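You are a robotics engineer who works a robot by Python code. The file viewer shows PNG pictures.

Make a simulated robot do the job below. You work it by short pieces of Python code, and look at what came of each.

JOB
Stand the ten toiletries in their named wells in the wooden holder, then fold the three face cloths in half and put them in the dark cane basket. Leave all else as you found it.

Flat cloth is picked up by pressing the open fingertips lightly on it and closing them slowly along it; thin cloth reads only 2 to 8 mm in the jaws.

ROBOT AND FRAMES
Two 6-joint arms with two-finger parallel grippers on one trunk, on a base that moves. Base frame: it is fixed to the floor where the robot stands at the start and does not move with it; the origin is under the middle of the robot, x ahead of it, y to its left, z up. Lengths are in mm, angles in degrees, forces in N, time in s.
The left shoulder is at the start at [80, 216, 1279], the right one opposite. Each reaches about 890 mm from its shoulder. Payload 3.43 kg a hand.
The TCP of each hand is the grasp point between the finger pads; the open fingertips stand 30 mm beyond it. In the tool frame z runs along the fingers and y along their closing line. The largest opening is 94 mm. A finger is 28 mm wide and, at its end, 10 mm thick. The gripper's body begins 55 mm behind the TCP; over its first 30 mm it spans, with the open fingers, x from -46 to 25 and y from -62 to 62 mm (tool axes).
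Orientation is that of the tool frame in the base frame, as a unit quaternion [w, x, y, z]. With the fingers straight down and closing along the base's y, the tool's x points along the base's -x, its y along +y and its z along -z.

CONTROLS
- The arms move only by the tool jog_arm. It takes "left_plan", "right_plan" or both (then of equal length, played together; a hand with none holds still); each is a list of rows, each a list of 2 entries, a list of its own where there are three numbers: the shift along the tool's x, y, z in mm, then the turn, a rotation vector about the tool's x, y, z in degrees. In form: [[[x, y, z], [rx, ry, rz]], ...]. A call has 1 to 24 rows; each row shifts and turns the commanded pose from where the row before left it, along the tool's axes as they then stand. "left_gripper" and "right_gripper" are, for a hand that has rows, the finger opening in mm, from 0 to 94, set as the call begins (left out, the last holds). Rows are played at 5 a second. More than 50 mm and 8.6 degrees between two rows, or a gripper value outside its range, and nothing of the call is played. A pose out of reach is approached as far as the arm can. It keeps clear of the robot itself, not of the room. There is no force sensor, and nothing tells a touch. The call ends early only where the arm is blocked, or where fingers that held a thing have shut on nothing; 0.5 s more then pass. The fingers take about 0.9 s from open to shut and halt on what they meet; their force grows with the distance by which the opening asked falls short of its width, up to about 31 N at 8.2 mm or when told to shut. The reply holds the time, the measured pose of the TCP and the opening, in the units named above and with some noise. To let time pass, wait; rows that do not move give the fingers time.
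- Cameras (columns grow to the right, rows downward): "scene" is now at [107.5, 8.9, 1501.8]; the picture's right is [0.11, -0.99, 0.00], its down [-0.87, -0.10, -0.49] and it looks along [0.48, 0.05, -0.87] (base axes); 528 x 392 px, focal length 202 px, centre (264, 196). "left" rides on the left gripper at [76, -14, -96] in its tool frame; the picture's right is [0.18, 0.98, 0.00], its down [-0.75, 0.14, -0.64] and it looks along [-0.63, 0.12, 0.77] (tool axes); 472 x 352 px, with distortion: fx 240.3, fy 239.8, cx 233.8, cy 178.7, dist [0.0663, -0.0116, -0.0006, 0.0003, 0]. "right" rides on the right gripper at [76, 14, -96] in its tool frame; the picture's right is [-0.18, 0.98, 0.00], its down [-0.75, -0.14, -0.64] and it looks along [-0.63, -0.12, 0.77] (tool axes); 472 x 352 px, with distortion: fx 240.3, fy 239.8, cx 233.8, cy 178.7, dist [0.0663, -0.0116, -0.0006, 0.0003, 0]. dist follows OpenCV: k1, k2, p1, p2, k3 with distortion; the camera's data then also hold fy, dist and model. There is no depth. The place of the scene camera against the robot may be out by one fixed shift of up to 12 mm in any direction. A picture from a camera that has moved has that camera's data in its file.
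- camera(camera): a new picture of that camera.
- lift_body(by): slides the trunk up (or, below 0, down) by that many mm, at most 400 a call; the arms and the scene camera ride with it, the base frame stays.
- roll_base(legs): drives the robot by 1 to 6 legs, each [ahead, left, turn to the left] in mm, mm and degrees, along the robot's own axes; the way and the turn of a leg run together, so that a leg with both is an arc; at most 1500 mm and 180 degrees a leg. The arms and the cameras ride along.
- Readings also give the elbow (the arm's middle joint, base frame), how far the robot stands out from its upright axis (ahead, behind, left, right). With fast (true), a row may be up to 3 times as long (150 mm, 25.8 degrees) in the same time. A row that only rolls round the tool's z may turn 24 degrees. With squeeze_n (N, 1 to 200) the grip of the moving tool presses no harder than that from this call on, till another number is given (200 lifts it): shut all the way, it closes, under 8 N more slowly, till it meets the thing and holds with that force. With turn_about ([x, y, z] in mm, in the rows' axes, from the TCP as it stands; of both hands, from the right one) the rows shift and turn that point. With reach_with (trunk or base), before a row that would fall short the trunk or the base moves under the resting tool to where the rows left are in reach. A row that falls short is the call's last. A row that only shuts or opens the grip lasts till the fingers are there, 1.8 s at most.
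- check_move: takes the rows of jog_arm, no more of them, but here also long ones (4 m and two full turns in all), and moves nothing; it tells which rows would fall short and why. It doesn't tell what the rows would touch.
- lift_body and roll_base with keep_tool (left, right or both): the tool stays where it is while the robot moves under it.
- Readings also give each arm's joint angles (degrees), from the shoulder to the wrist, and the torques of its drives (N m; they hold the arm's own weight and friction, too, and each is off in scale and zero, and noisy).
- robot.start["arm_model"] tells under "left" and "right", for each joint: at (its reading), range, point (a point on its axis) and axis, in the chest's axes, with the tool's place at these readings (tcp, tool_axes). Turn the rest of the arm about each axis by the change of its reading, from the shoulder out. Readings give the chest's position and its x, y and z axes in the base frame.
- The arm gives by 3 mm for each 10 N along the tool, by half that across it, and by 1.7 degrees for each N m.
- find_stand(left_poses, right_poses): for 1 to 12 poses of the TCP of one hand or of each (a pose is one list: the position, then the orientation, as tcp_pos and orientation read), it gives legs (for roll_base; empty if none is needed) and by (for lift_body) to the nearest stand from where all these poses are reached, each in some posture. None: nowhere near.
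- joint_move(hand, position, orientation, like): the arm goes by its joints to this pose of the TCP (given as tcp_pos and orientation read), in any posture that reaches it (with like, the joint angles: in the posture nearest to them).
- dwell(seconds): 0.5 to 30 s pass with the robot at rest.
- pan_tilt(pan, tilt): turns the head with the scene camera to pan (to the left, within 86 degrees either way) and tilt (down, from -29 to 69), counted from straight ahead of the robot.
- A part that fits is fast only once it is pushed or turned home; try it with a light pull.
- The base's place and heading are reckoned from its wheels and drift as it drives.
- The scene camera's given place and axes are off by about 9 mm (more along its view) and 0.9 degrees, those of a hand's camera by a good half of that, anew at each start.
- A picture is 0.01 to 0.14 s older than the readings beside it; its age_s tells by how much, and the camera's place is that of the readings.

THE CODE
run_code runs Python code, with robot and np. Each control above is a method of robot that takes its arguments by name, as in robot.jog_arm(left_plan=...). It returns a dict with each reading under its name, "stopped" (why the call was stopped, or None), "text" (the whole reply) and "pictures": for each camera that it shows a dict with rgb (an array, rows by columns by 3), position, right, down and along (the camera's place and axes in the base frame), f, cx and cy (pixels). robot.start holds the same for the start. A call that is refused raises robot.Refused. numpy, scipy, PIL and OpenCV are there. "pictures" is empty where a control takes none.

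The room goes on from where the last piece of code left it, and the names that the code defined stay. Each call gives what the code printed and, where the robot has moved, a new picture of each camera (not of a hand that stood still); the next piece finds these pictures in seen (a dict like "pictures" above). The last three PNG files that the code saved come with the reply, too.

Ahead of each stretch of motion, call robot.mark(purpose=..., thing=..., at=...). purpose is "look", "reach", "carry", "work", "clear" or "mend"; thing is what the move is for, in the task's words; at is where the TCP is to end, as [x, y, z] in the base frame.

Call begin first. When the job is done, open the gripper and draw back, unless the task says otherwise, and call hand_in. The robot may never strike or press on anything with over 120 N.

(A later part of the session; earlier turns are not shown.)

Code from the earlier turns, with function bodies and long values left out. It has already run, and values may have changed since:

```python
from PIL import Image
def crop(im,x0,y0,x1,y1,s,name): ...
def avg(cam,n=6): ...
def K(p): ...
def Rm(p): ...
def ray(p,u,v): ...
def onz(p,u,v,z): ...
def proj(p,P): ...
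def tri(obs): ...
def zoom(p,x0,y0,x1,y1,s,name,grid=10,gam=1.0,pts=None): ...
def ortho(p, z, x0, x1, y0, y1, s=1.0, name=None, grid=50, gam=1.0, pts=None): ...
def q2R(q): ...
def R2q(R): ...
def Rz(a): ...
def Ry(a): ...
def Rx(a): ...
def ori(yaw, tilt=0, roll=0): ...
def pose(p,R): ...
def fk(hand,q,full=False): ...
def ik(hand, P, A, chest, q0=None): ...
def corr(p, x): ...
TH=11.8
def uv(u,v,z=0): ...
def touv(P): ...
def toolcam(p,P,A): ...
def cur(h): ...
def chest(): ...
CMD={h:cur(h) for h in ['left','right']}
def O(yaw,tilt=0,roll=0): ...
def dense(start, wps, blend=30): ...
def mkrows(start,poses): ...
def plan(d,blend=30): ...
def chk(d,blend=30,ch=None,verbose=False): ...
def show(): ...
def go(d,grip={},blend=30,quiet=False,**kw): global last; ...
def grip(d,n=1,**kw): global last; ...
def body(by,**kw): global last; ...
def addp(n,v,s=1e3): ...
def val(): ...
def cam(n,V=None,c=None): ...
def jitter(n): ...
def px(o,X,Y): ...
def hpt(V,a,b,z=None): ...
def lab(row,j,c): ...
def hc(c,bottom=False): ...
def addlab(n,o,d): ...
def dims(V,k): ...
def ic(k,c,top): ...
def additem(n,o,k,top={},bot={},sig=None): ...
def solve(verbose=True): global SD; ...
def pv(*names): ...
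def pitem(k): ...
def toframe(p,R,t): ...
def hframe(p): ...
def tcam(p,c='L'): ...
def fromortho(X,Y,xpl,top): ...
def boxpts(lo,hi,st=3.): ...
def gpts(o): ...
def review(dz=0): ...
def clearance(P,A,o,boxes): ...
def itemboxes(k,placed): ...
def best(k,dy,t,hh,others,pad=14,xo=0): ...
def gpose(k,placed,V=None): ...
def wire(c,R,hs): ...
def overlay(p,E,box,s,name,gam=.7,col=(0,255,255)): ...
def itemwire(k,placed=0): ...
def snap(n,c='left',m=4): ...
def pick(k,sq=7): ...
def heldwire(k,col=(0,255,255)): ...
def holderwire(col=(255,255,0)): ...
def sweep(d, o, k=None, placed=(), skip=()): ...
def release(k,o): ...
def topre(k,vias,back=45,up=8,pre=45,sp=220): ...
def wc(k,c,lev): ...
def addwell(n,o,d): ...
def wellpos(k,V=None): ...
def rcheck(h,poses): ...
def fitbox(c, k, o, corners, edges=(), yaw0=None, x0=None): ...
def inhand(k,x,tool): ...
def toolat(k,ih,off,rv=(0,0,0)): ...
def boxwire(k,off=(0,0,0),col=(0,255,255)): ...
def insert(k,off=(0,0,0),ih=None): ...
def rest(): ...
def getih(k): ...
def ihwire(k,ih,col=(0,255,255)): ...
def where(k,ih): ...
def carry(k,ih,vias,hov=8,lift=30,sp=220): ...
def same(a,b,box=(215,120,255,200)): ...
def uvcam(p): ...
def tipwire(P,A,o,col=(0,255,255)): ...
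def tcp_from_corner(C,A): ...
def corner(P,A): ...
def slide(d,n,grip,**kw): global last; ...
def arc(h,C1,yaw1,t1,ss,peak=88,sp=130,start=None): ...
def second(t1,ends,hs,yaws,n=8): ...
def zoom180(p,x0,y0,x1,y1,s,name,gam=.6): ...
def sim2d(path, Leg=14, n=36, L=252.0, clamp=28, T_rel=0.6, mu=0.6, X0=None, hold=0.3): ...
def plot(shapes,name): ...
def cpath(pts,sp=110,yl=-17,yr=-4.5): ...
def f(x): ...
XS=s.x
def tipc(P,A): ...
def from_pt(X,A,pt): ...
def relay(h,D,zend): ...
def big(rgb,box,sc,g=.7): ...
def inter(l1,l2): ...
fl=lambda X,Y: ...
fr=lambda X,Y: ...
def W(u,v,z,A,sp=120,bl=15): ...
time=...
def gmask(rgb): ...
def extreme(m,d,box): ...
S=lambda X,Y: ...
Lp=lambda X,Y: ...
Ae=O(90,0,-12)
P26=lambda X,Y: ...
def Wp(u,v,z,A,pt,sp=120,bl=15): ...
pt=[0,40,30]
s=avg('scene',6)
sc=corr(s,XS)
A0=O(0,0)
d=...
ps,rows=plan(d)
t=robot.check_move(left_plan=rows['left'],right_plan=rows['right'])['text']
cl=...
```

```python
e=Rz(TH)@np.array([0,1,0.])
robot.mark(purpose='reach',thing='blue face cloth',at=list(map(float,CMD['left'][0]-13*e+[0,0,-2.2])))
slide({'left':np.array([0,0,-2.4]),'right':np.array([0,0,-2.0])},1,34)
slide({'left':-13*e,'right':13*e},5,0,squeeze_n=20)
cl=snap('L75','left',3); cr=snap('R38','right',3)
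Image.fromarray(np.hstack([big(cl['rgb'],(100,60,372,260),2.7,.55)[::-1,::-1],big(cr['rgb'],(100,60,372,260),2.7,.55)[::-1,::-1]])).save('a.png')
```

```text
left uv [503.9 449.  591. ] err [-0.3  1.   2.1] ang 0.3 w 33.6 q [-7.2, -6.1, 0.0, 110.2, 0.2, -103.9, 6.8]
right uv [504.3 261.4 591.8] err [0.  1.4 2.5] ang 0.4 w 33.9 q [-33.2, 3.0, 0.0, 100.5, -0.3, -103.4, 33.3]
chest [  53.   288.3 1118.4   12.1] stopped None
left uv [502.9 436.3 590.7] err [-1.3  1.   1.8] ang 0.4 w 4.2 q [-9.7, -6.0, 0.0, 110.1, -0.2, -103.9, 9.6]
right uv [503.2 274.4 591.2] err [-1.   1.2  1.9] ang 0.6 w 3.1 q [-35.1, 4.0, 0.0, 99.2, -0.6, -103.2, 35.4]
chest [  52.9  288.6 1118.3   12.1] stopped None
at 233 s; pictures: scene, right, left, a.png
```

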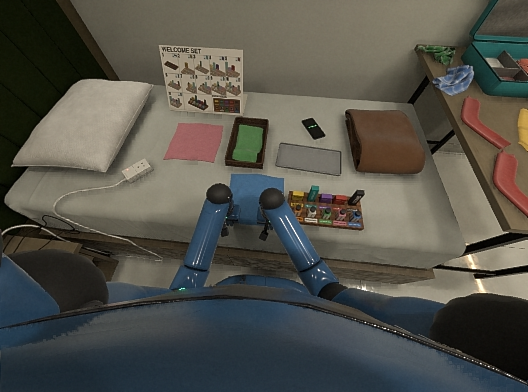

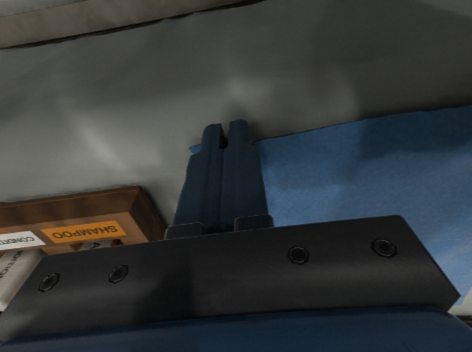

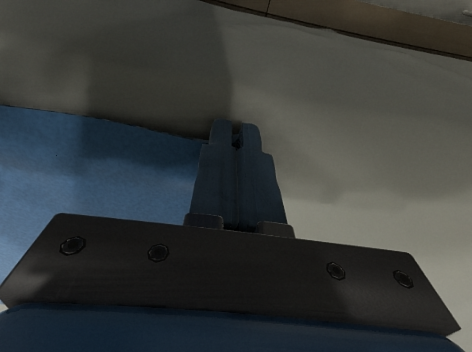

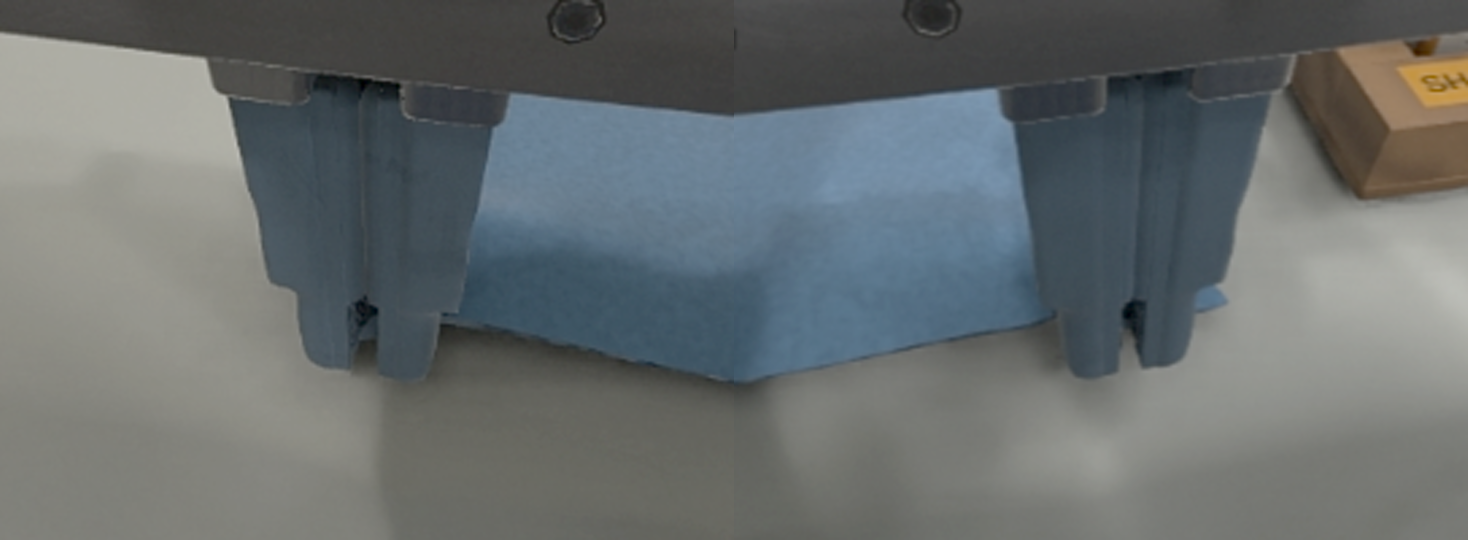

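```python
As=O(0,18)
d1={'left':[W(497,469,815,As,130)],'right':[W(497,307,815,As,130)]}
robot.mark(purpose='work',thing='blue face cloth',at=list(map(float,d1['left'][-1][0])))
body(165)
chk(d1); go(d1,{'left':0,'right':0},squeeze_n=26)
time.sleep(.8)
cl=snap('L76','left',1); cr=snap('R39','right',1); s=avg('scene',2)
Image.fromarray(big(s['rgb'],(190,170,320,270),8)).save('a.png')
Image.fromarray(np.hstack([big(cl['rgb'],(0,0,322,240),2.3,.55)[::-1,::-1],big(cr['rgb'],(150,0,472,240),2.3,.55)[::-1,::-1]])).save('b.png')
```

```text
left uv [504.1 435.6 752.5] err [ 0.   0.6 -1.4] ang 0.2 w 4.2 q [-9.7, -5.9, 0.0, 109.3, 0.0, -103.3, 9.5]
right uv [504.1 273.7 753.3] err [-0.   0.7 -1. ] ang 0.3 w 2.8 q [-34.8, 3.8, 0.0, 98.8, -0.2, -102.5, 35.2]
chest [  54.1  288.8 1284.1   12.1] stopped None
left 4 rows maxerr 0.0 min [  -9.2  -16.1    0.   114.2   -1.5 -103.3    4.1] max [ -4.9  -7.8   0.  133.4  -0.5 -99.3   8.7] end [ -4.9 -16.1   0.  133.4  -1.4 -99.3   4.1]
right 4 rows maxerr 0.0 min [ -47.     1.     0.   102.8  -13.6 -105.1   36.4] max [ -36.6    2.9    0.   116.9   -2.  -103.2   42.3] end [ -47.     1.     0.   116.9  -13.6 -105.1   42.3]
left uv [487.  470.3 843.2] err [-1.   1.1 -0.3] ang 0.3 w 3.9 q [-4.4, -16.3, 0.0, 133.5, -1.1, -99.1, 3.7]
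right uv [487.4 308.7 843.1] err [-0.6  1.6 -0.4] ang 0.1 w 2.5 q [-47.2, 1.2, 0.0, 116.7, -13.7, -105.2, 42.5]
chest [  53.9  288.7 1284.    12.1] stopped None
at 239 s; pictures: scene, right, left, a.png, b.png
```

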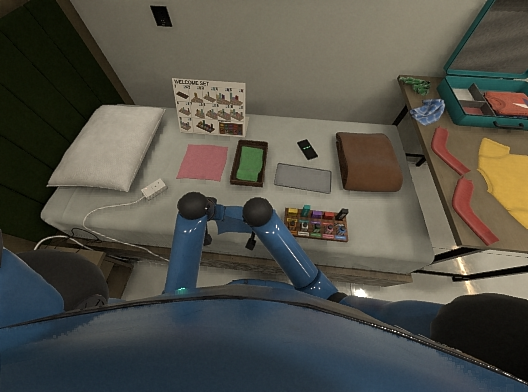

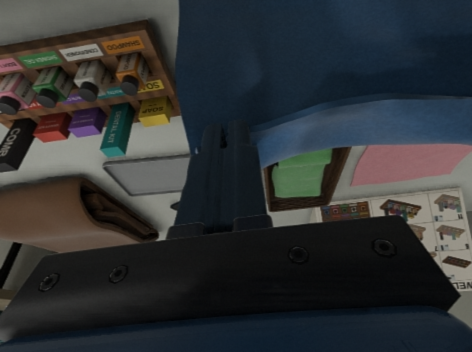

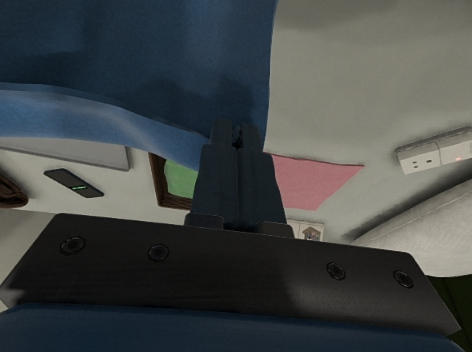

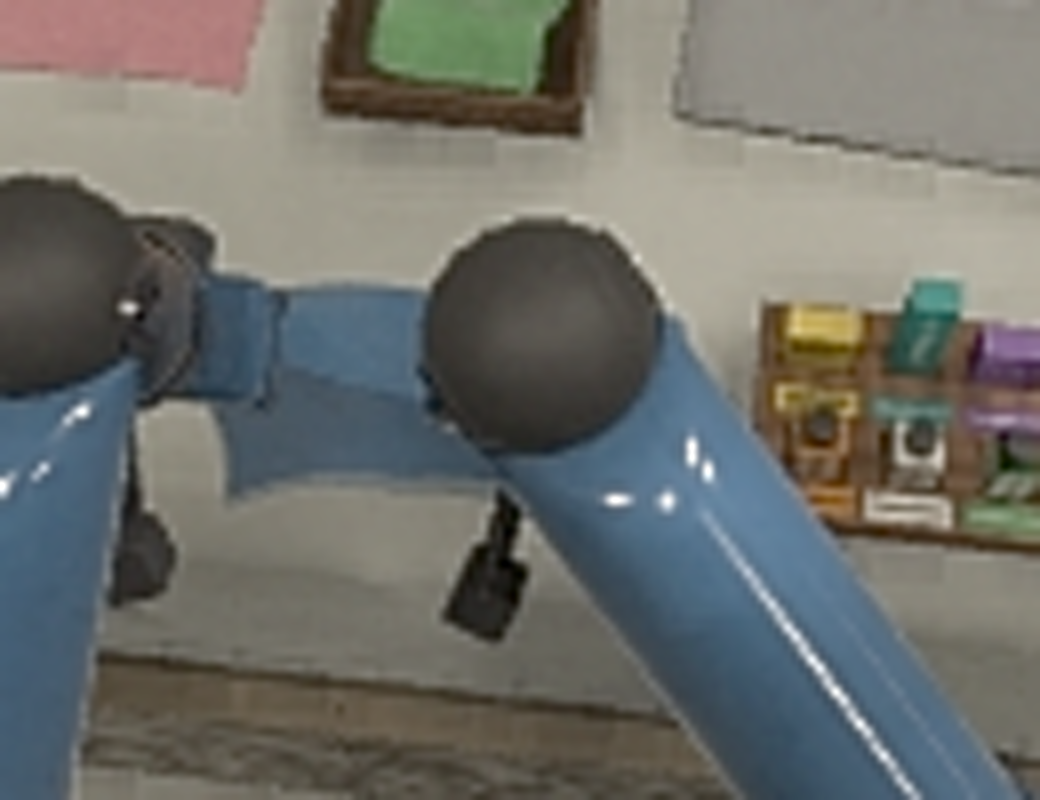

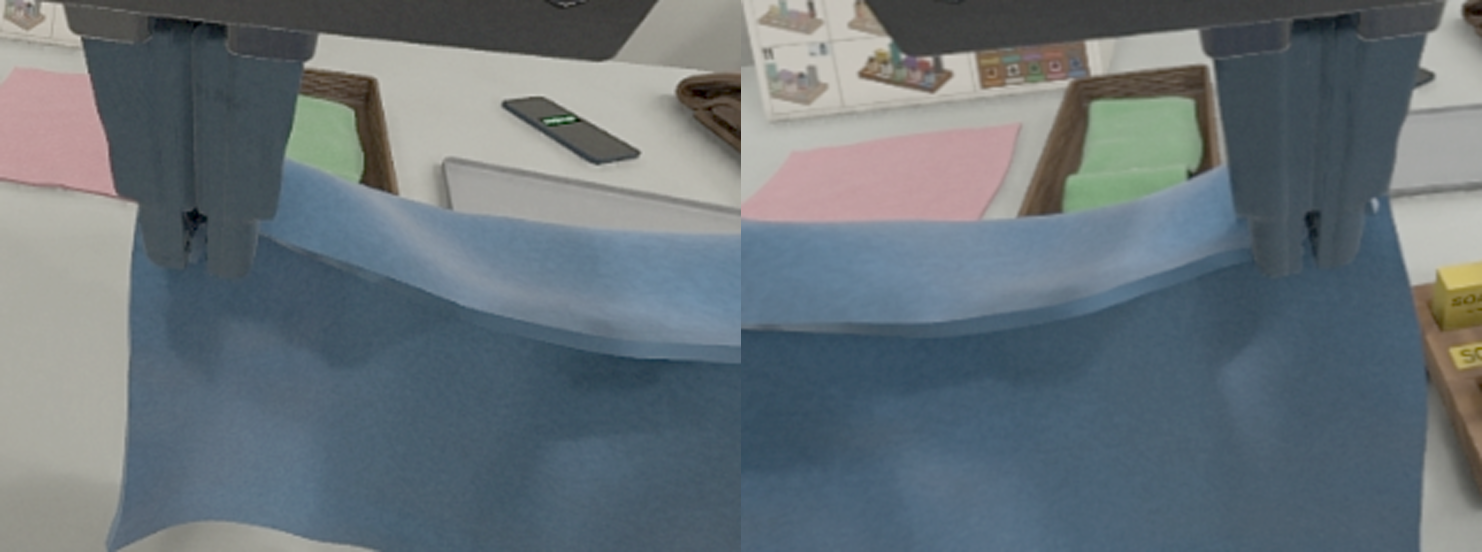

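```python
path=[(520,768,18),(570,718,20),(630,678,22),(668,658,22),(640,640,16),(596,606,8)]
d={'left':[W(u,471,z,O(0,t),125,14) for u,z,t in path],'right':[W(u,305,z,O(0,t),125,14) for u,z,t in path]}
chk(d)
ps,rows=plan(d); t=robot.check_move(left_plan=rows['left'],right_plan=rows['right'])['text']; print(t)
if 'every row' in t:
    robot.mark(purpose='work',thing='blue face cloth',at=list(map(float,d['left'][-1][0])))
    go(d)
    cl=snap('L77','left',3); cr=snap('R40','right',3); s=avg('scene',4)
    Image.fromarray(big(s['rgb'],(180,150,310,250),8)).save('a.png')
    a=ortho(uvcam(cl),565,500,760,210,570,2.,'b.png',50,.6); b=ortho(uvcam(cr),565,500,760,210,570,2.,'c.png',50,.6)
```

```text
left 13 rows maxerr 0.0 min [ -4.6 -15.8   0.   76.3  -1.3 -96.9   2.6] max [ -2.7   5.7   0.  130.6  -0.4 -66.7   3.9] end [ -2.8   4.5   0.   76.3  -0.4 -72.8   2.6]
right 13 rows maxerr 0.0 min [ -46.1    0.9    0.    58.1  -13.2 -102.5   35.3] max [-32.6  18.3   0.  114.5  -4.7 -66.3  42.1] end [-33.6  18.    0.   58.1  -4.7 -69.5  35.3]
every row is in reach
left uv [591.3 470.9 635.2] err [-0.5 -0.2 -0.5] ang 0.2 w 3.9 q [-2.8, 4.4, 0.0, 76.4, -0.3, -72.8, 2.6]
right uv [591.6 305.5 635.3] err [-0.3  0.4 -0.4] ang 0.1 w 2.5 q [-33.6, 17.9, 0.0, 58.2, -4.6, -69.5, 35.1]
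chest [  53.8  288.7 1284.1   12.1] stopped None
at 245 s; pictures: scene, right, left, a.png, b.png, c.png
```

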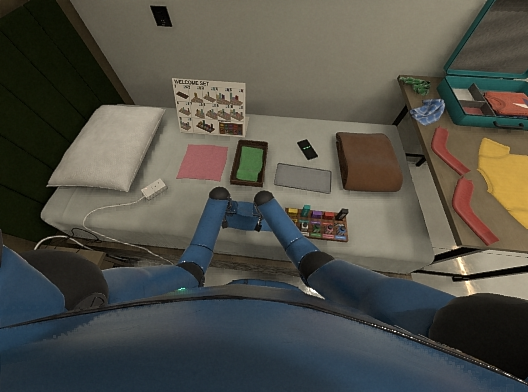

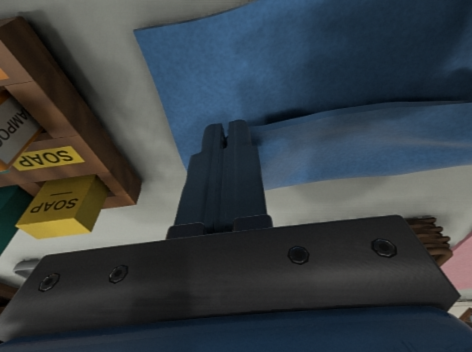

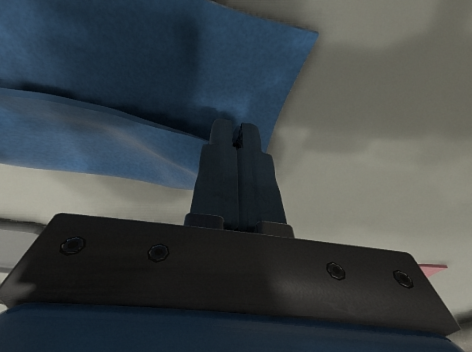

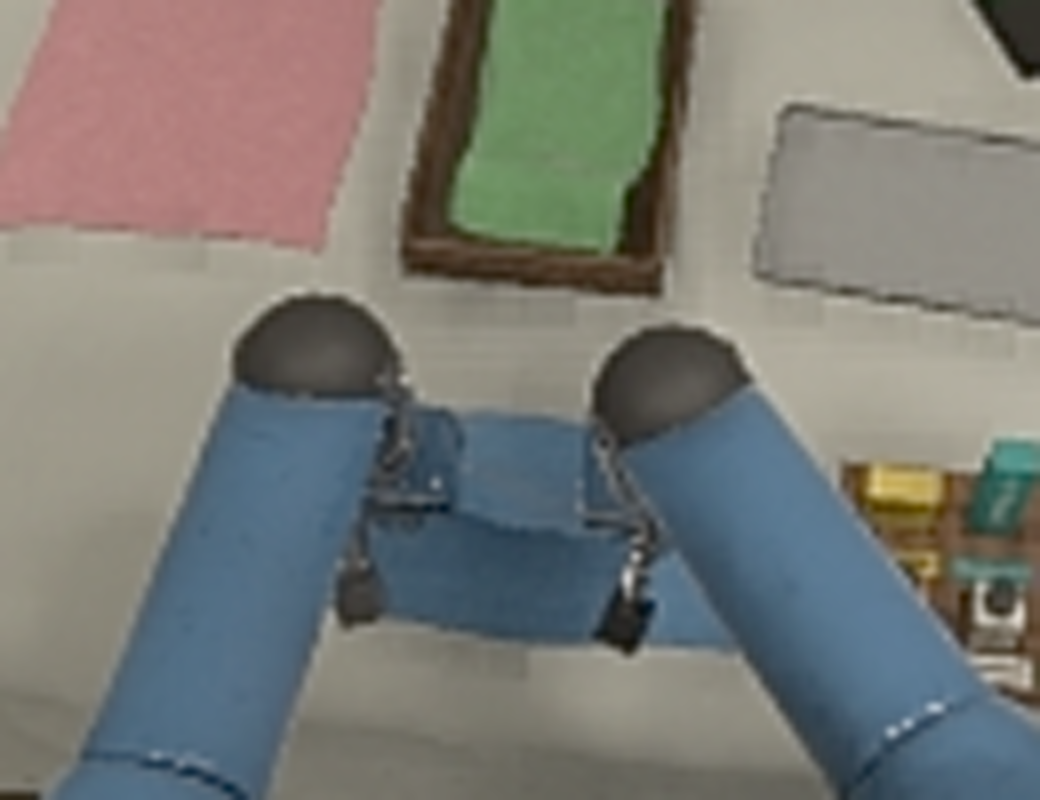

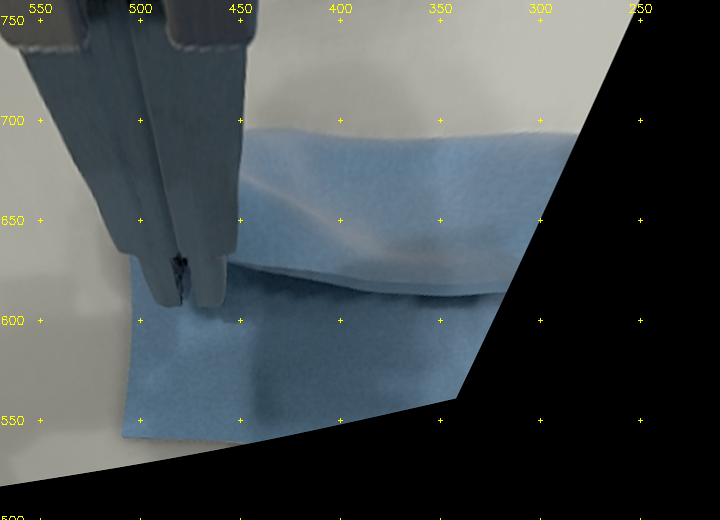

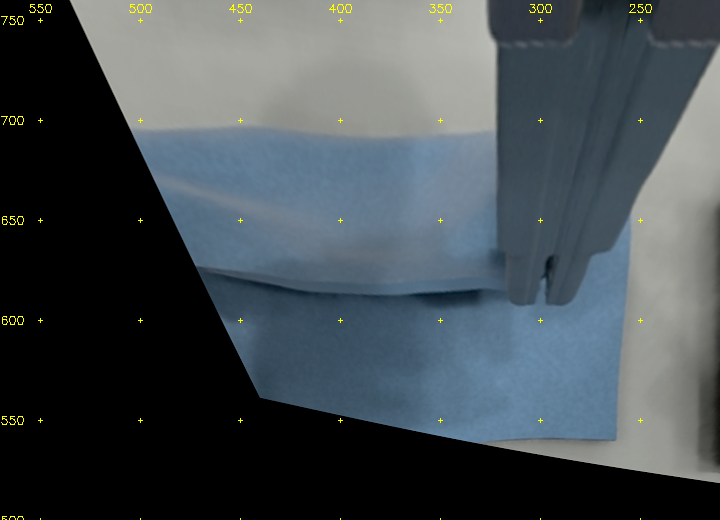

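```python
A0=O(0,0)
d={'left':[W(556,469,581,O(0,2),100,8),W(540,469,569,A0,70)],'right':[W(561,303,581,O(0,2),100,8),W(546,303,569,A0,70)]}
chk(d)
robot.mark(purpose='work',thing='blue face cloth',at=list(map(float,d['left'][-1][0])))
go(d)
cl=snap('L78','left',2); cr=snap('R41','right',2)
a=ortho(uvcam(cl),567,490,700,260,560,2.5,'b.png',50,.6); b=ortho(uvcam(cr),567,490,700,210,510,2.5,'c.png',50,.6)
```

```text
left 4 rows maxerr 0.0 min [ -3.3   2.6   0.   71.9  -0.3 -74.7   2.7] max [ -3.    4.1   0.   75.6   0.  -73.4   3. ] end [ -3.3   2.6   0.   71.9   0.  -74.6   3. ]
right 4 rows maxerr 0.0 min [-34.6  17.9   0.   51.3  -3.7 -70.   34.9] max [-33.7  18.    0.   57.    0.  -69.3  35.2] end [-34.6  18.    0.   51.3   0.  -69.3  34.9]
left uv [540.2 469.3 599.2] err [0.1 0.3 0.2] ang 0.3 w 3.9 q [-3.2, 2.5, 0.0, 72.2, 0.2, -74.6, 2.9]
right uv [546.9 304.3 599.2] err [0.6 1.4 0.2] ang 0.2 w 2.5 q [-34.8, 18.2, 0.0, 51.1, -0.2, -69.2, 35.2]
chest [  54.   288.7 1284.1   12.1] stopped None
at 246 s; pictures: scene, right, left, b.png, c.png
```

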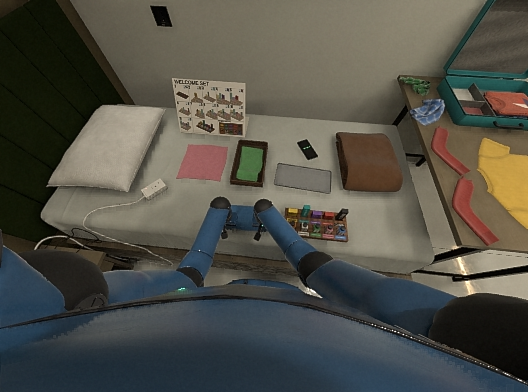

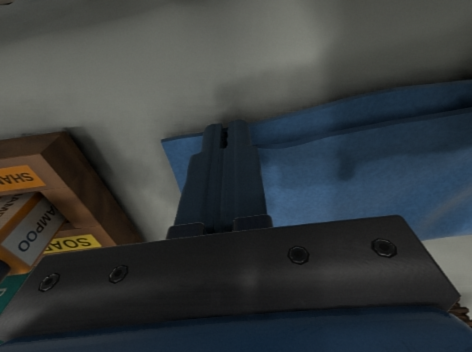

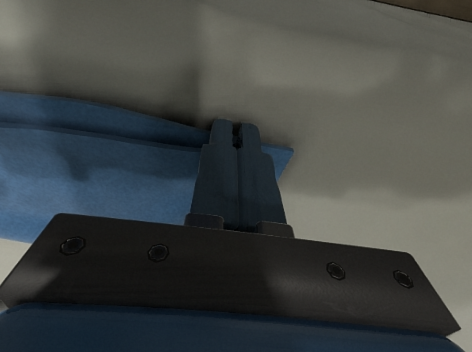

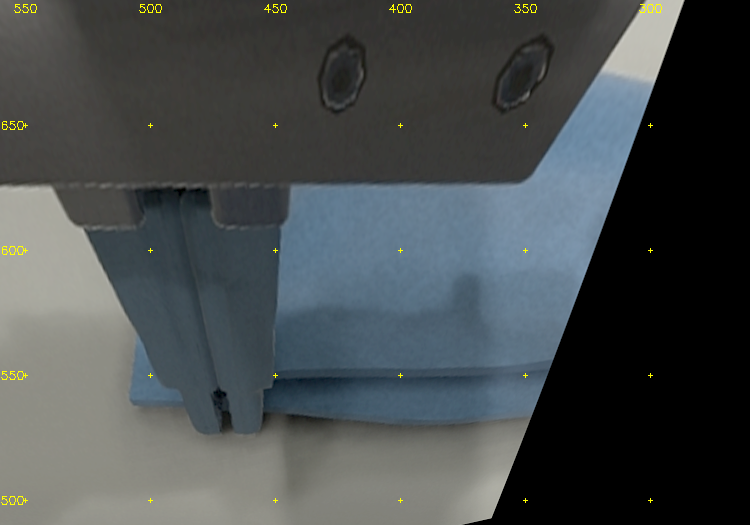

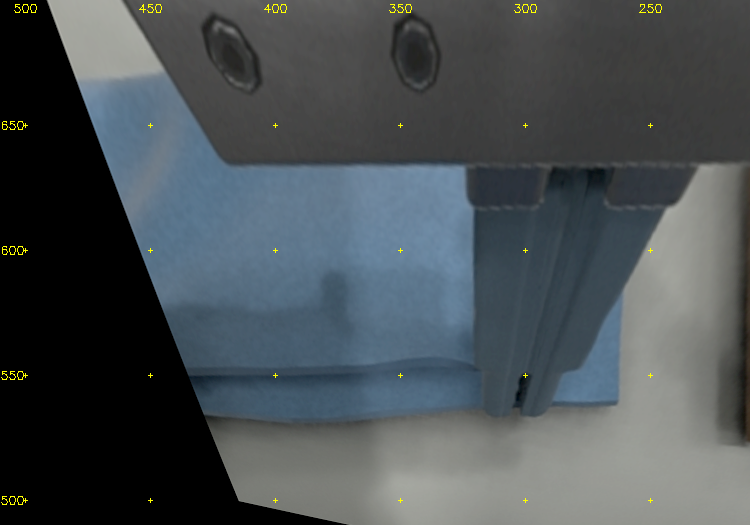

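```python
d={'left':[W(535,469,573,A0,40,2),W(530,469,568.5,A0,40)],'right':[W(540,303,573,A0,40,2),W(534,303,568.5,A0,40)]}
robot.mark(purpose='work',thing='blue face cloth',at=list(map(float,d['left'][-1][0])))
go(d,quiet=True)
e=Rz(TH)@np.array([0,1,0.])
robot.mark(purpose='clear',thing='blue face cloth',at=list(map(float,CMD['left'][0]+15*e)))
slide({'left':15*e+[0,0,-1.5],'right':-15*e+[0,0,-1.5]},3,36,squeeze_n=20)
d={'left':[W(532,484,595,O(0,2),110,15),W(575,474,640,O(0,10),110)],'right':[W(534,288,595,O(0,2),170,15),W(525,280,660,O(0,10),170,25),W(510,255,745,O(0,22),170)]}
chk(d); go(d,{'left':44})
cl=snap('L79','left',4); cr=snap('R42','right',4); s=avg('scene',4)
a=ortho(uvcam(cl),568,490,720,210,570,2.5,'b.png',50,.6); b=ortho(uvcam(cr),568,490,720,210,570,2.5,'c.png',50,.6)
```

```text
left uv [529.4 484.2 596.7] err [-0.6  0.  -0.3] ang 0.4 w 36.1 q [-0.7, 0.8, 0.0, 73.7, 0.3, -74.4, 0.4]
right uv [534.2 288.9 597.5] err [-0.   0.9  0.5] ang 0.5 w 32.8 q [-34.1, 14.2, 0.0, 56.7, -0.3, -70.6, 34.5]
chest [  53.7  288.8 1284.1   12.1] stopped None
left 6 rows maxerr 0.0 min [ -2.6  -1.6   0.   76.3  -0.4 -78.1   0.6] max [ -0.9   0.1   0.   89.1   0.  -75.8   2.3] end [ -2.6  -1.4   0.   89.1  -0.4 -77.7   2.3]
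right 6 rows maxerr 0.0 min [-40.6  -7.9   0.   63.9 -14.2 -87.4  34.8] max [-34.3  11.6   0.  112.2  -0.8 -74.4  39.4] end [-40.6  -7.9   0.  112.2 -14.2 -87.4  39.4]
left uv [569.9 474.6 669. ] err [-0.   0.6 -0.5] ang 0.1 w 44.0 q [-2.4, -1.5, 0.0, 89.2, -0.2, -77.6, 2.1]
right uv [498.5 255.6 772.5] err [-0.4  0.5 -0.3] ang 0.3 w 35.8 q [-41.0, -8.1, 0.0, 112.3, -14.6, -87.3, 39.6]
chest [  54.2  288.8 1284.    12.1] stopped None
at 250 s; pictures: scene, right, left, b.png, c.png
```

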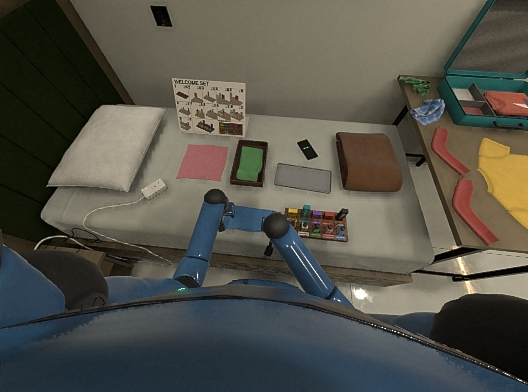

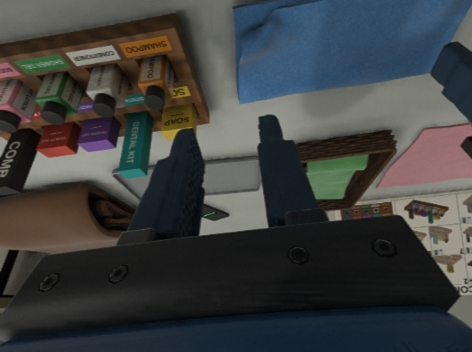

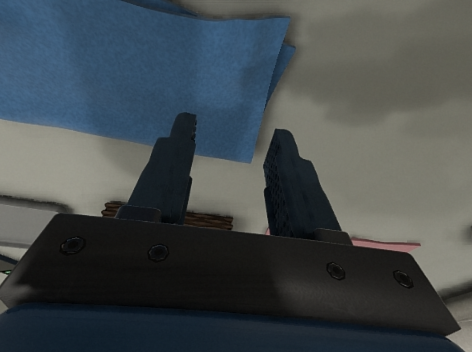

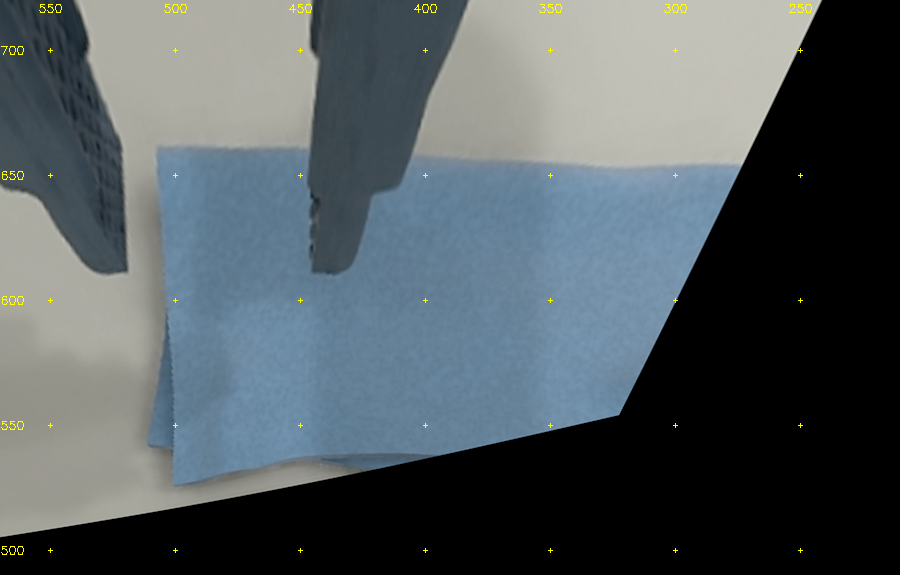

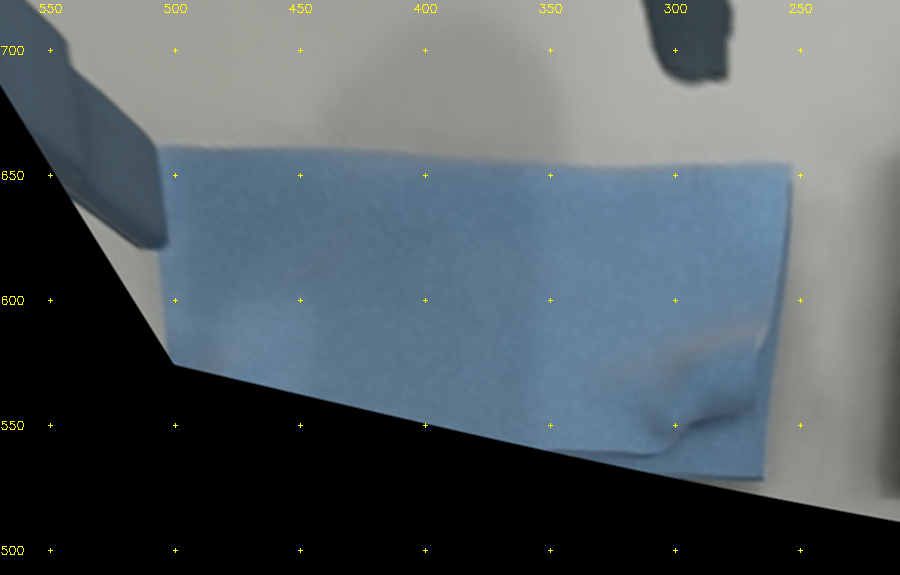

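```python
A0=O(-1,0)
d={'left':[W(592,472,590,A0,110,10),W(593,472,563.8,A0,55)]}
chk(d)
robot.mark(purpose='reach',thing='blue face cloth',at=list(map(float,d['left'][-1][0])))
go(d,{'left':46})
cl=snap('L80','left',2)
Image.fromarray(big(cl['rgb'],(100,60,372,260),3,.55)[::-1,::-1]).save('a.png')
```

```text
left 5 rows maxerr 0.0 min [ -2.5   1.3   0.   58.2  -0.3 -77.9   1.2] max [ -2.5  12.5   0.   84.    0.  -70.7   2. ] end [ -2.5  12.5   0.   58.2   0.  -70.7   1.2]
left uv [592.9 471.7 596.4] err [-0.  -0.3  2.6] ang 0.4 w 45.4 q [-2.4, 12.6, 0.0, 58.6, 0.2, -71.4, 0.8]
right uv [497.9 255.7 772.6] err [-1.   0.5 -0.2] ang 0.4 w 35.8 q [-41.0, -8.0, 0.0, 112.2, -14.6, -87.2, 39.6]
chest [  52.9  288.2 1284.1   12.1] stopped None
at 251 s; pictures: scene, left, a.png
```

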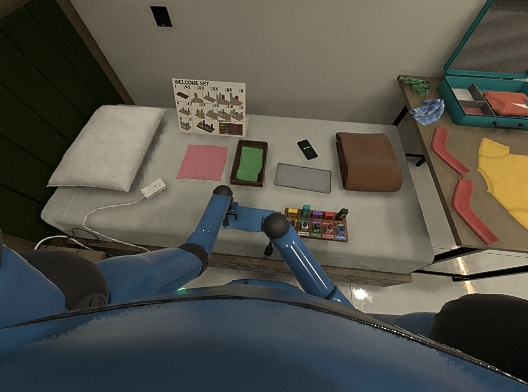

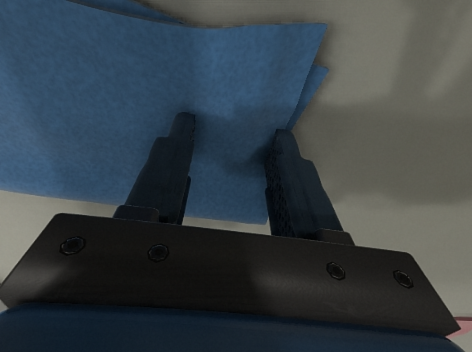

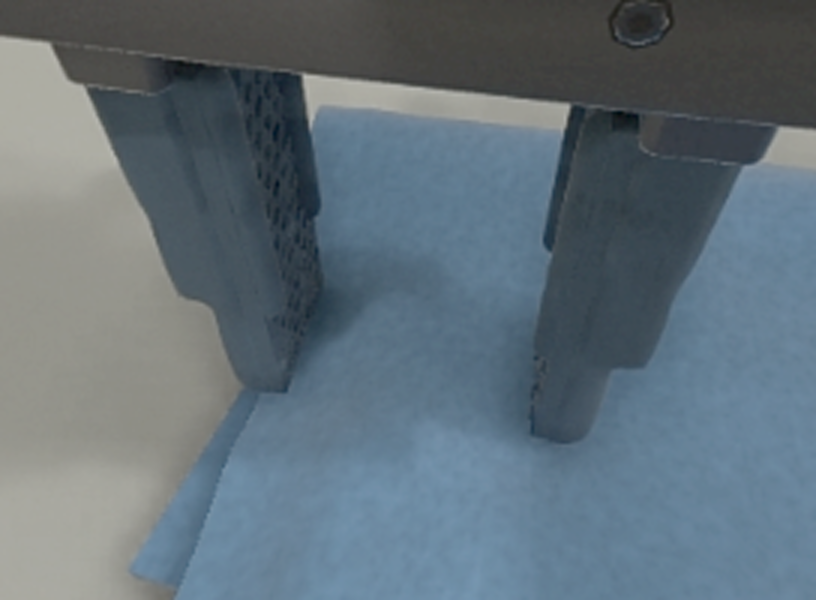

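```python
e=Rz(TH-1)@np.array([0,1,0.])
robot.mark(purpose='reach',thing='blue face cloth',at=list(map(float,CMD['left'][0]-16*e)))
slide({'left':-16*e},6,0,squeeze_n=22)
cl=snap('L81','left',2)
Image.fromarray(big(cl['rgb'],(80,0,392,240),3.2,.55)[::-1,::-1]).save('a.png')
d={'left':[W(594,445,620,O(-1,0,-8),170,20),W(598,415,720,O(0,0,-22),170,30),W(615,405,810,O(14,0,-34),170,30),W(700,415,880,O(60,0,-46),170,40),W(830,420,915,O(90,0,-56),170)]}
chk(d); ps,rows=plan(d); print(len(rows['left']),robot.check_move(left_plan=rows['left'][:24])['text'])
```

```text
left uv [593.8 457.1 596.4] err [0.9 1.3 2.6] ang 0.5 w 11.8 q [-4.7, 12.5, 0.0, 58.7, -0.2, -71.0, 3.2]
right uv [498.2 256.  772.7] err [-0.8  0.9 -0.1] ang 0.4 w 35.8 q [-41.0, -8.0, 0.0, 112.2, -14.6, -87.3, 39.6]
chest [  53.1  288.7 1284.1   12.1] stopped None
left 18 rows maxerr 0.0 min [  -8.9    4.7    0.    63.6   -8.4 -102.1   -1. ] max [  6.4  17.7   0.  112.2  34.8 -58.7  99.2] end [ -8.9  17.7   0.   96.4  -8.4 -58.7  99.2]
18 every row is in reach
at 253 s; pictures: scene, left, a.png
```

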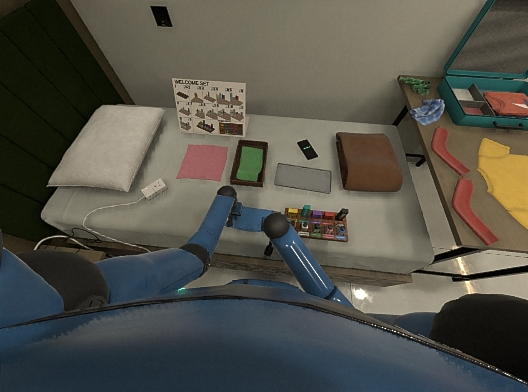

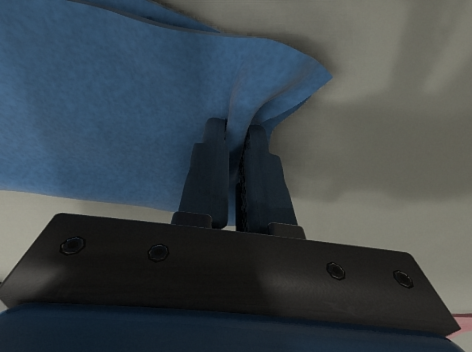

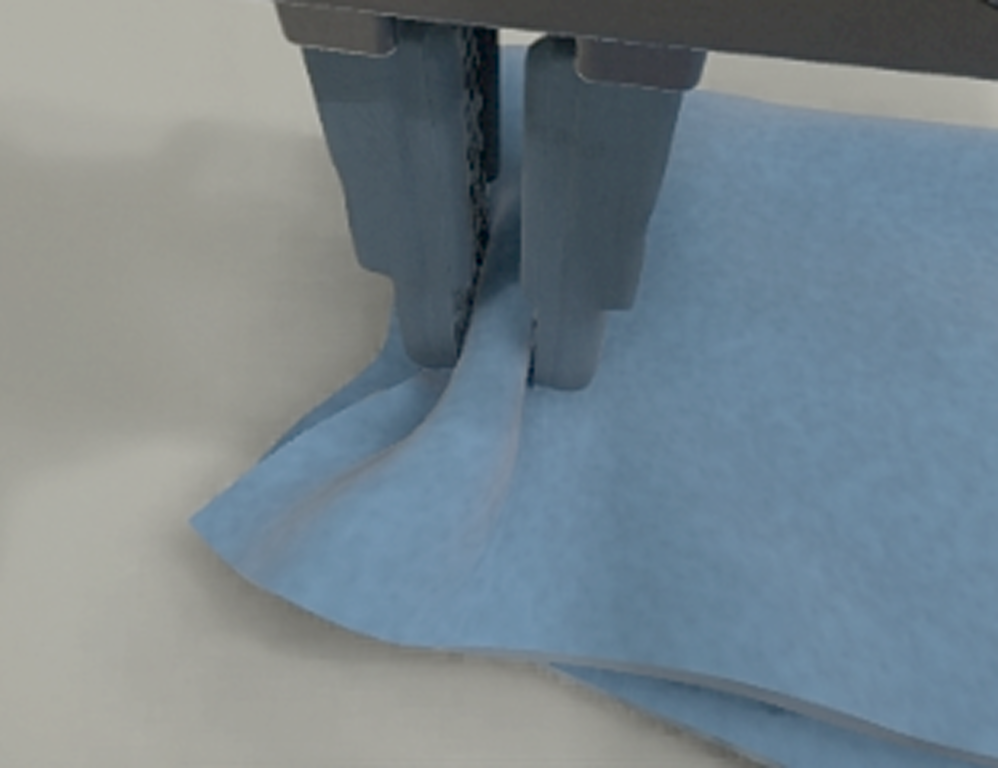

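```python
d={'left':[W(594,445,620,O(-1,0,-8),170,20),W(598,420,720,O(0,0,-22),170,30),W(620,415,800,O(16,0,-34),170,30),W(700,418,825,O(60,0,-46),170,40),W(790,420,825,O(90,0,-56),170)],
   'right':[W(540,235,745,O(0,28),60,20),W(620,235,725,O(0,38),60)]}
chk(d); ps,rows=plan(d); print(len(rows['left']),robot.check_move(left_plan=rows['left'][:24],right_plan=rows['right'][:24])['text'])
ch=chest()+[0,0,-268,0]
for h in d: print(h,ik(h,d[h][-1][0],d[h][-1][1],ch,[-20,0,0,110,0,-90,90 if h=='left' else 30]))
```

```text
left 18 rows maxerr 0.0 min [  -9.8    2.5    0.    63.5  -11.  -100.4   -1.2] max [  7.4  11.3   0.  105.4  34.4 -46.  103. ] end [ -9.8   8.9   0.   92.2 -11.  -46.  103. ]
right 18 rows maxerr 0.0 min [-40.1  -8.7   0.   98.2 -21.6 -86.6  36.1] max [-31.9  -3.4   0.  112.1 -14.5 -63.1  39. ] end [-31.9  -3.4   0.   98.2 -21.6 -63.1  36.6]
18 every row is in reach
left (array([ -9.8,  28. ,   0. , 118. ,  -7.8, -90.4,  95.3]), np.float64(3.895181947236353e-13))
right (array([ -31.9,   13.5,    0. ,  131.1,  -20.4, -109.9,   19.2]), np.float64(1.310584969529586e-13))
at 253 s; pictures: scene
```

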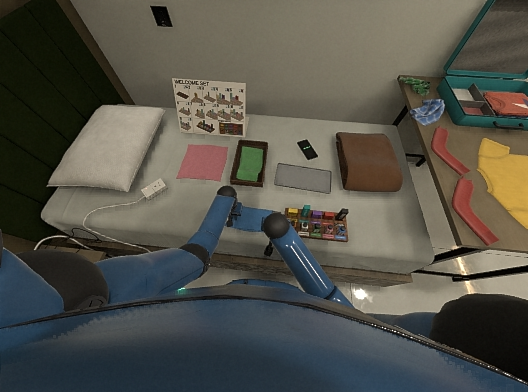

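```python
robot.mark(purpose='carry',thing='blue face cloth',at=list(map(float,d['left'][-1][0])))
go(d,{'left':0},squeeze_n=30)
body(-268,keep_tool='both')
for h in CMD: CMD[h]=cur(h)
cl=snap('L82','left',2); cr=snap('R43','right',2); s=avg('scene',3)
Image.fromarray(big(s['rgb'],(170,50,330,210),6)).save('a.png')
Image.fromarray(big(cl['rgb'],(150,0,472,240),3.2,.6)).save('b.png')
```

```text
left uv [764.7 420.4 841.4] err [-0.5  0.3 -0.4] ang 0.4 w 7.3 q [-9.6, 8.5, 0.0, 92.6, -10.3, -45.7, 102.2]
right uv [602.  235.8 748.6] err [ 0.3  0.9 -0. ] ang 0.1 w 35.8 q [-32.1, -3.4, 0.0, 98.3, -21.7, -63.3, 36.7]
chest [  54.1  288.7 1284.1   12.1] stopped None
left uv [764.9 420.6 842.3] err [-0.4  0.5  0.5] ang 0.4 w 7.3 q [-9.6, 27.8, 0.0, 118.4, -7.4, -90.5, 95.4]
right uv [601.5 235.7 749.3] err [-0.2  0.7  0.7] ang 0.1 w 35.8 q [-32.2, 13.6, 0.0, 131.1, -20.6, -110.1, 19.2]
chest [  54.   288.8 1016.9   12.1] stopped None
at 262 s; pictures: scene, right, left, a.png, b.png
```

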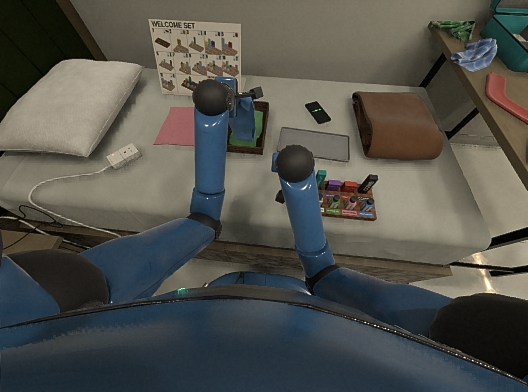

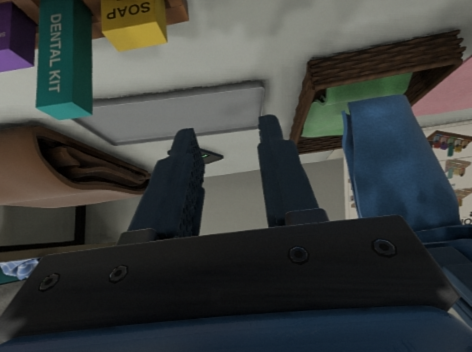

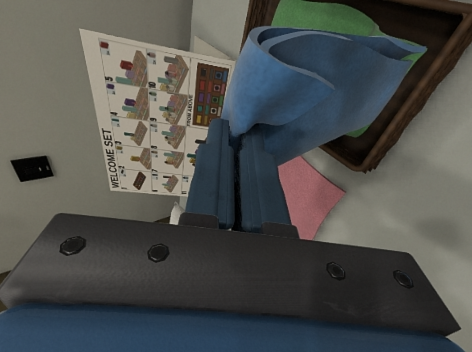

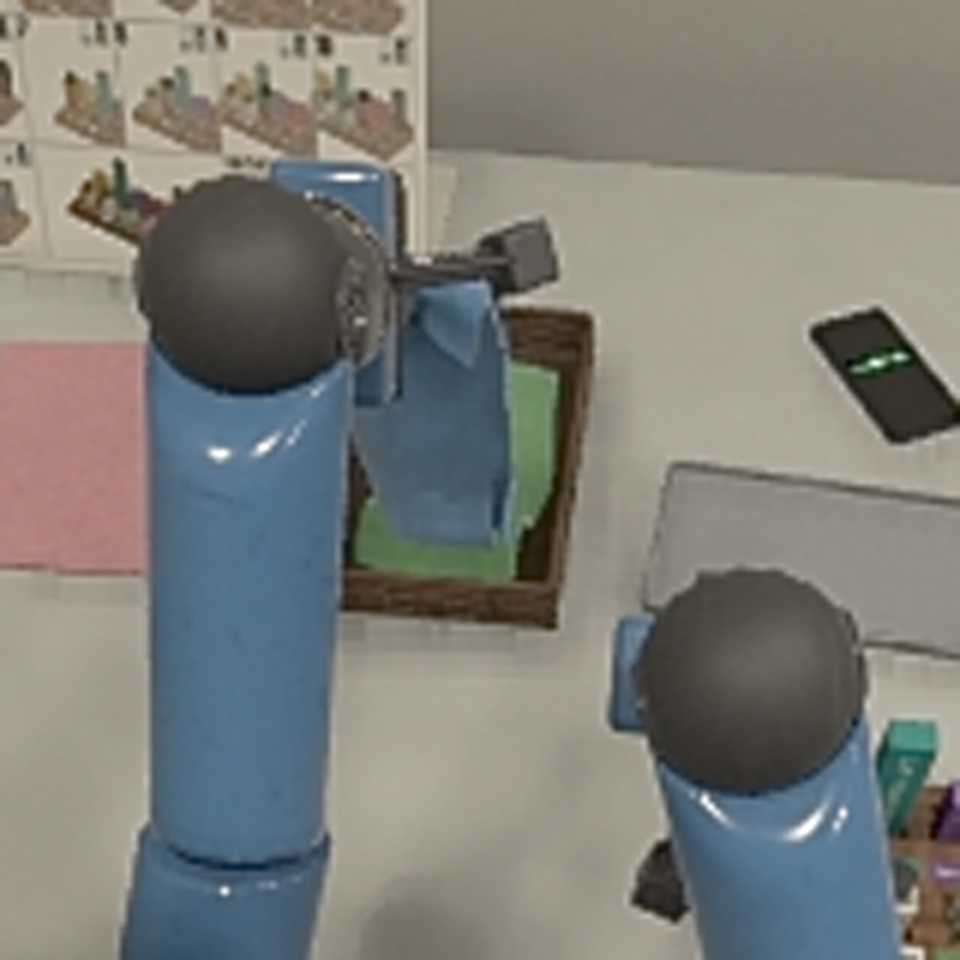

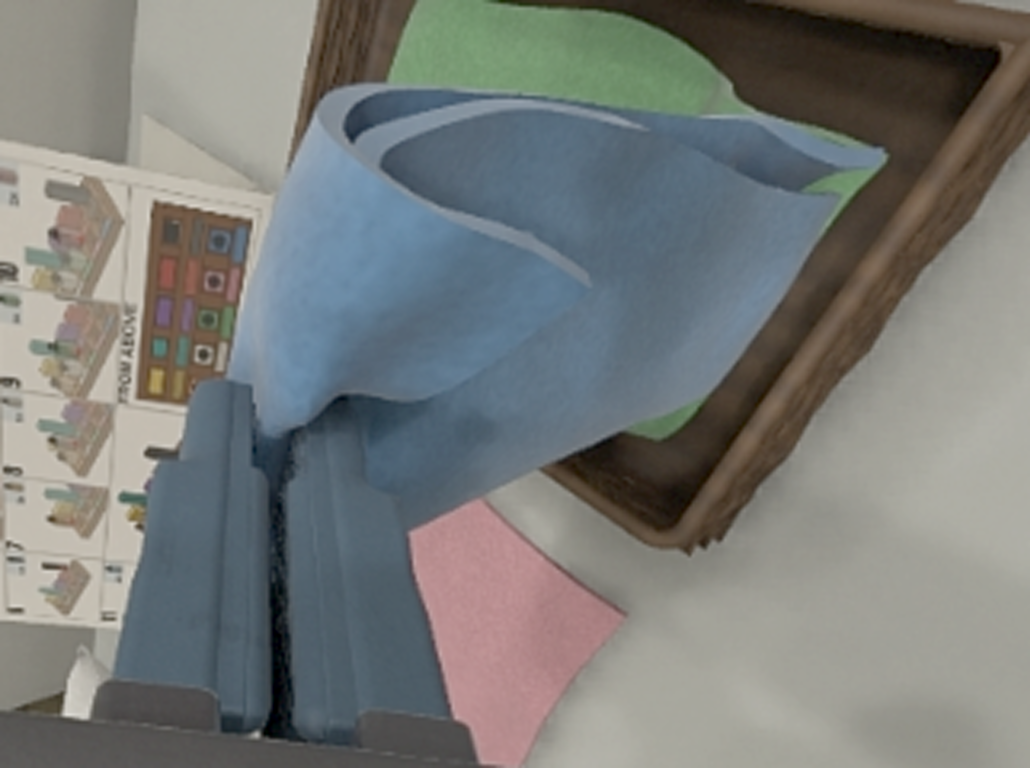

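```python
sc=corr(s,XS)
print('tips',touv(tipc(*cur('left'))))
for obs in [[(cl,411.8,60),(sc,251.5,140.7),(cr,348,101)],[(sc,235.5,139.5),(cr,405,95)],[(cl,426,48),(cr,343,111)]]:
    X,res=tri(obs); print(touv(X),res)
Image.fromarray(big(cr['rgb'],(300,60,472,250),5,.55)[::-1,::-1]).save('c.png')
```

```text
tips [789.7 420.4 825.5]
[800.  377.5 624. ] [array([-1.7,  1.5]), array([0.2, 0.4]), array([-0.4,  1. ])]
[795.7 442.6 630.6] [array([ 0., -0.]), array([ 0.2, -0.2])]
[788.1 364.5 641.2] [array([-0.2,  1. ]), array([-0.6,  0.2])]
at 262 s; pictures: c.png
```

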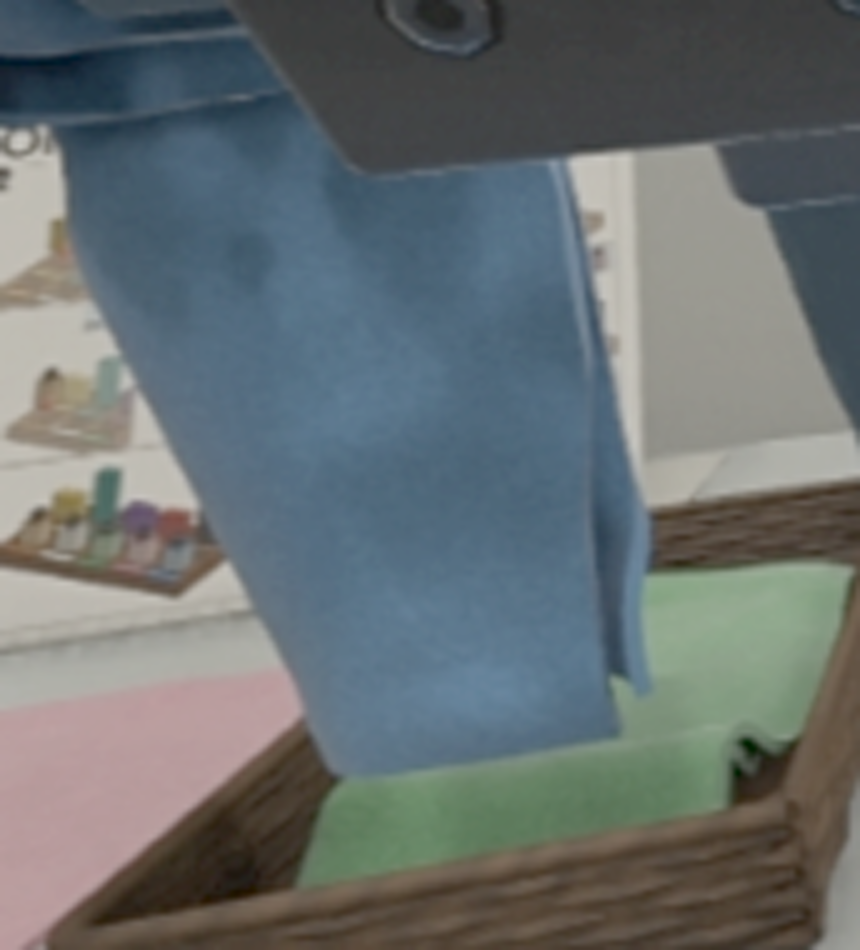

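```python
d={'left':[W(1020,434,822,O(90,0,-58),170,25),W(1046,436,790,O(90,0,-58),90)]}
chk(d)
robot.mark(purpose='carry',thing='blue face cloth',at=list(map(float,d['left'][-1][0])))
go(d); time.sleep(.5)
cl=snap('L83','left',2); cr=snap('R44','right',2); s=avg('scene',3)
Image.fromarray(big(s['rgb'],(205,55,290,160),10,.6)).save('a.png')
Image.fromarray(big(cl['rgb'],(200,0,472,260),3.6,.55)).save('b.png')
Image.fromarray(big(cr['rgb'],(270,70,400,230),6,.55)[::-1,::-1]).save('c.png')
```

```text
left 10 rows maxerr 0.0 min [ -9.   29.7   0.   38.8  -7.  -88.3  95.1] max [ -4.8  63.    0.  114.5  -5.  -44.   96.3] end [ -4.8  63.    0.   38.8  -5.5 -44.   96.3]
left uv [1020.4  436.5  805.3] err [-0.2  0.4 -0.6] ang 0.3 w 7.3 q [-4.8, 62.9, 0.0, 39.1, -5.8, -44.2, 96.4]
right uv [601.6 235.8 748.5] err [ 0.1  0.1 -0.8] ang 0.0 w 35.8 q [-32.1, 13.5, 0.0, 131.1, -20.6, -110.0, 19.3]
chest [  54.1  288.8 1017.    12.1] stopped None
at 266 s; pictures: scene, left, a.png, b.png, c.png
```

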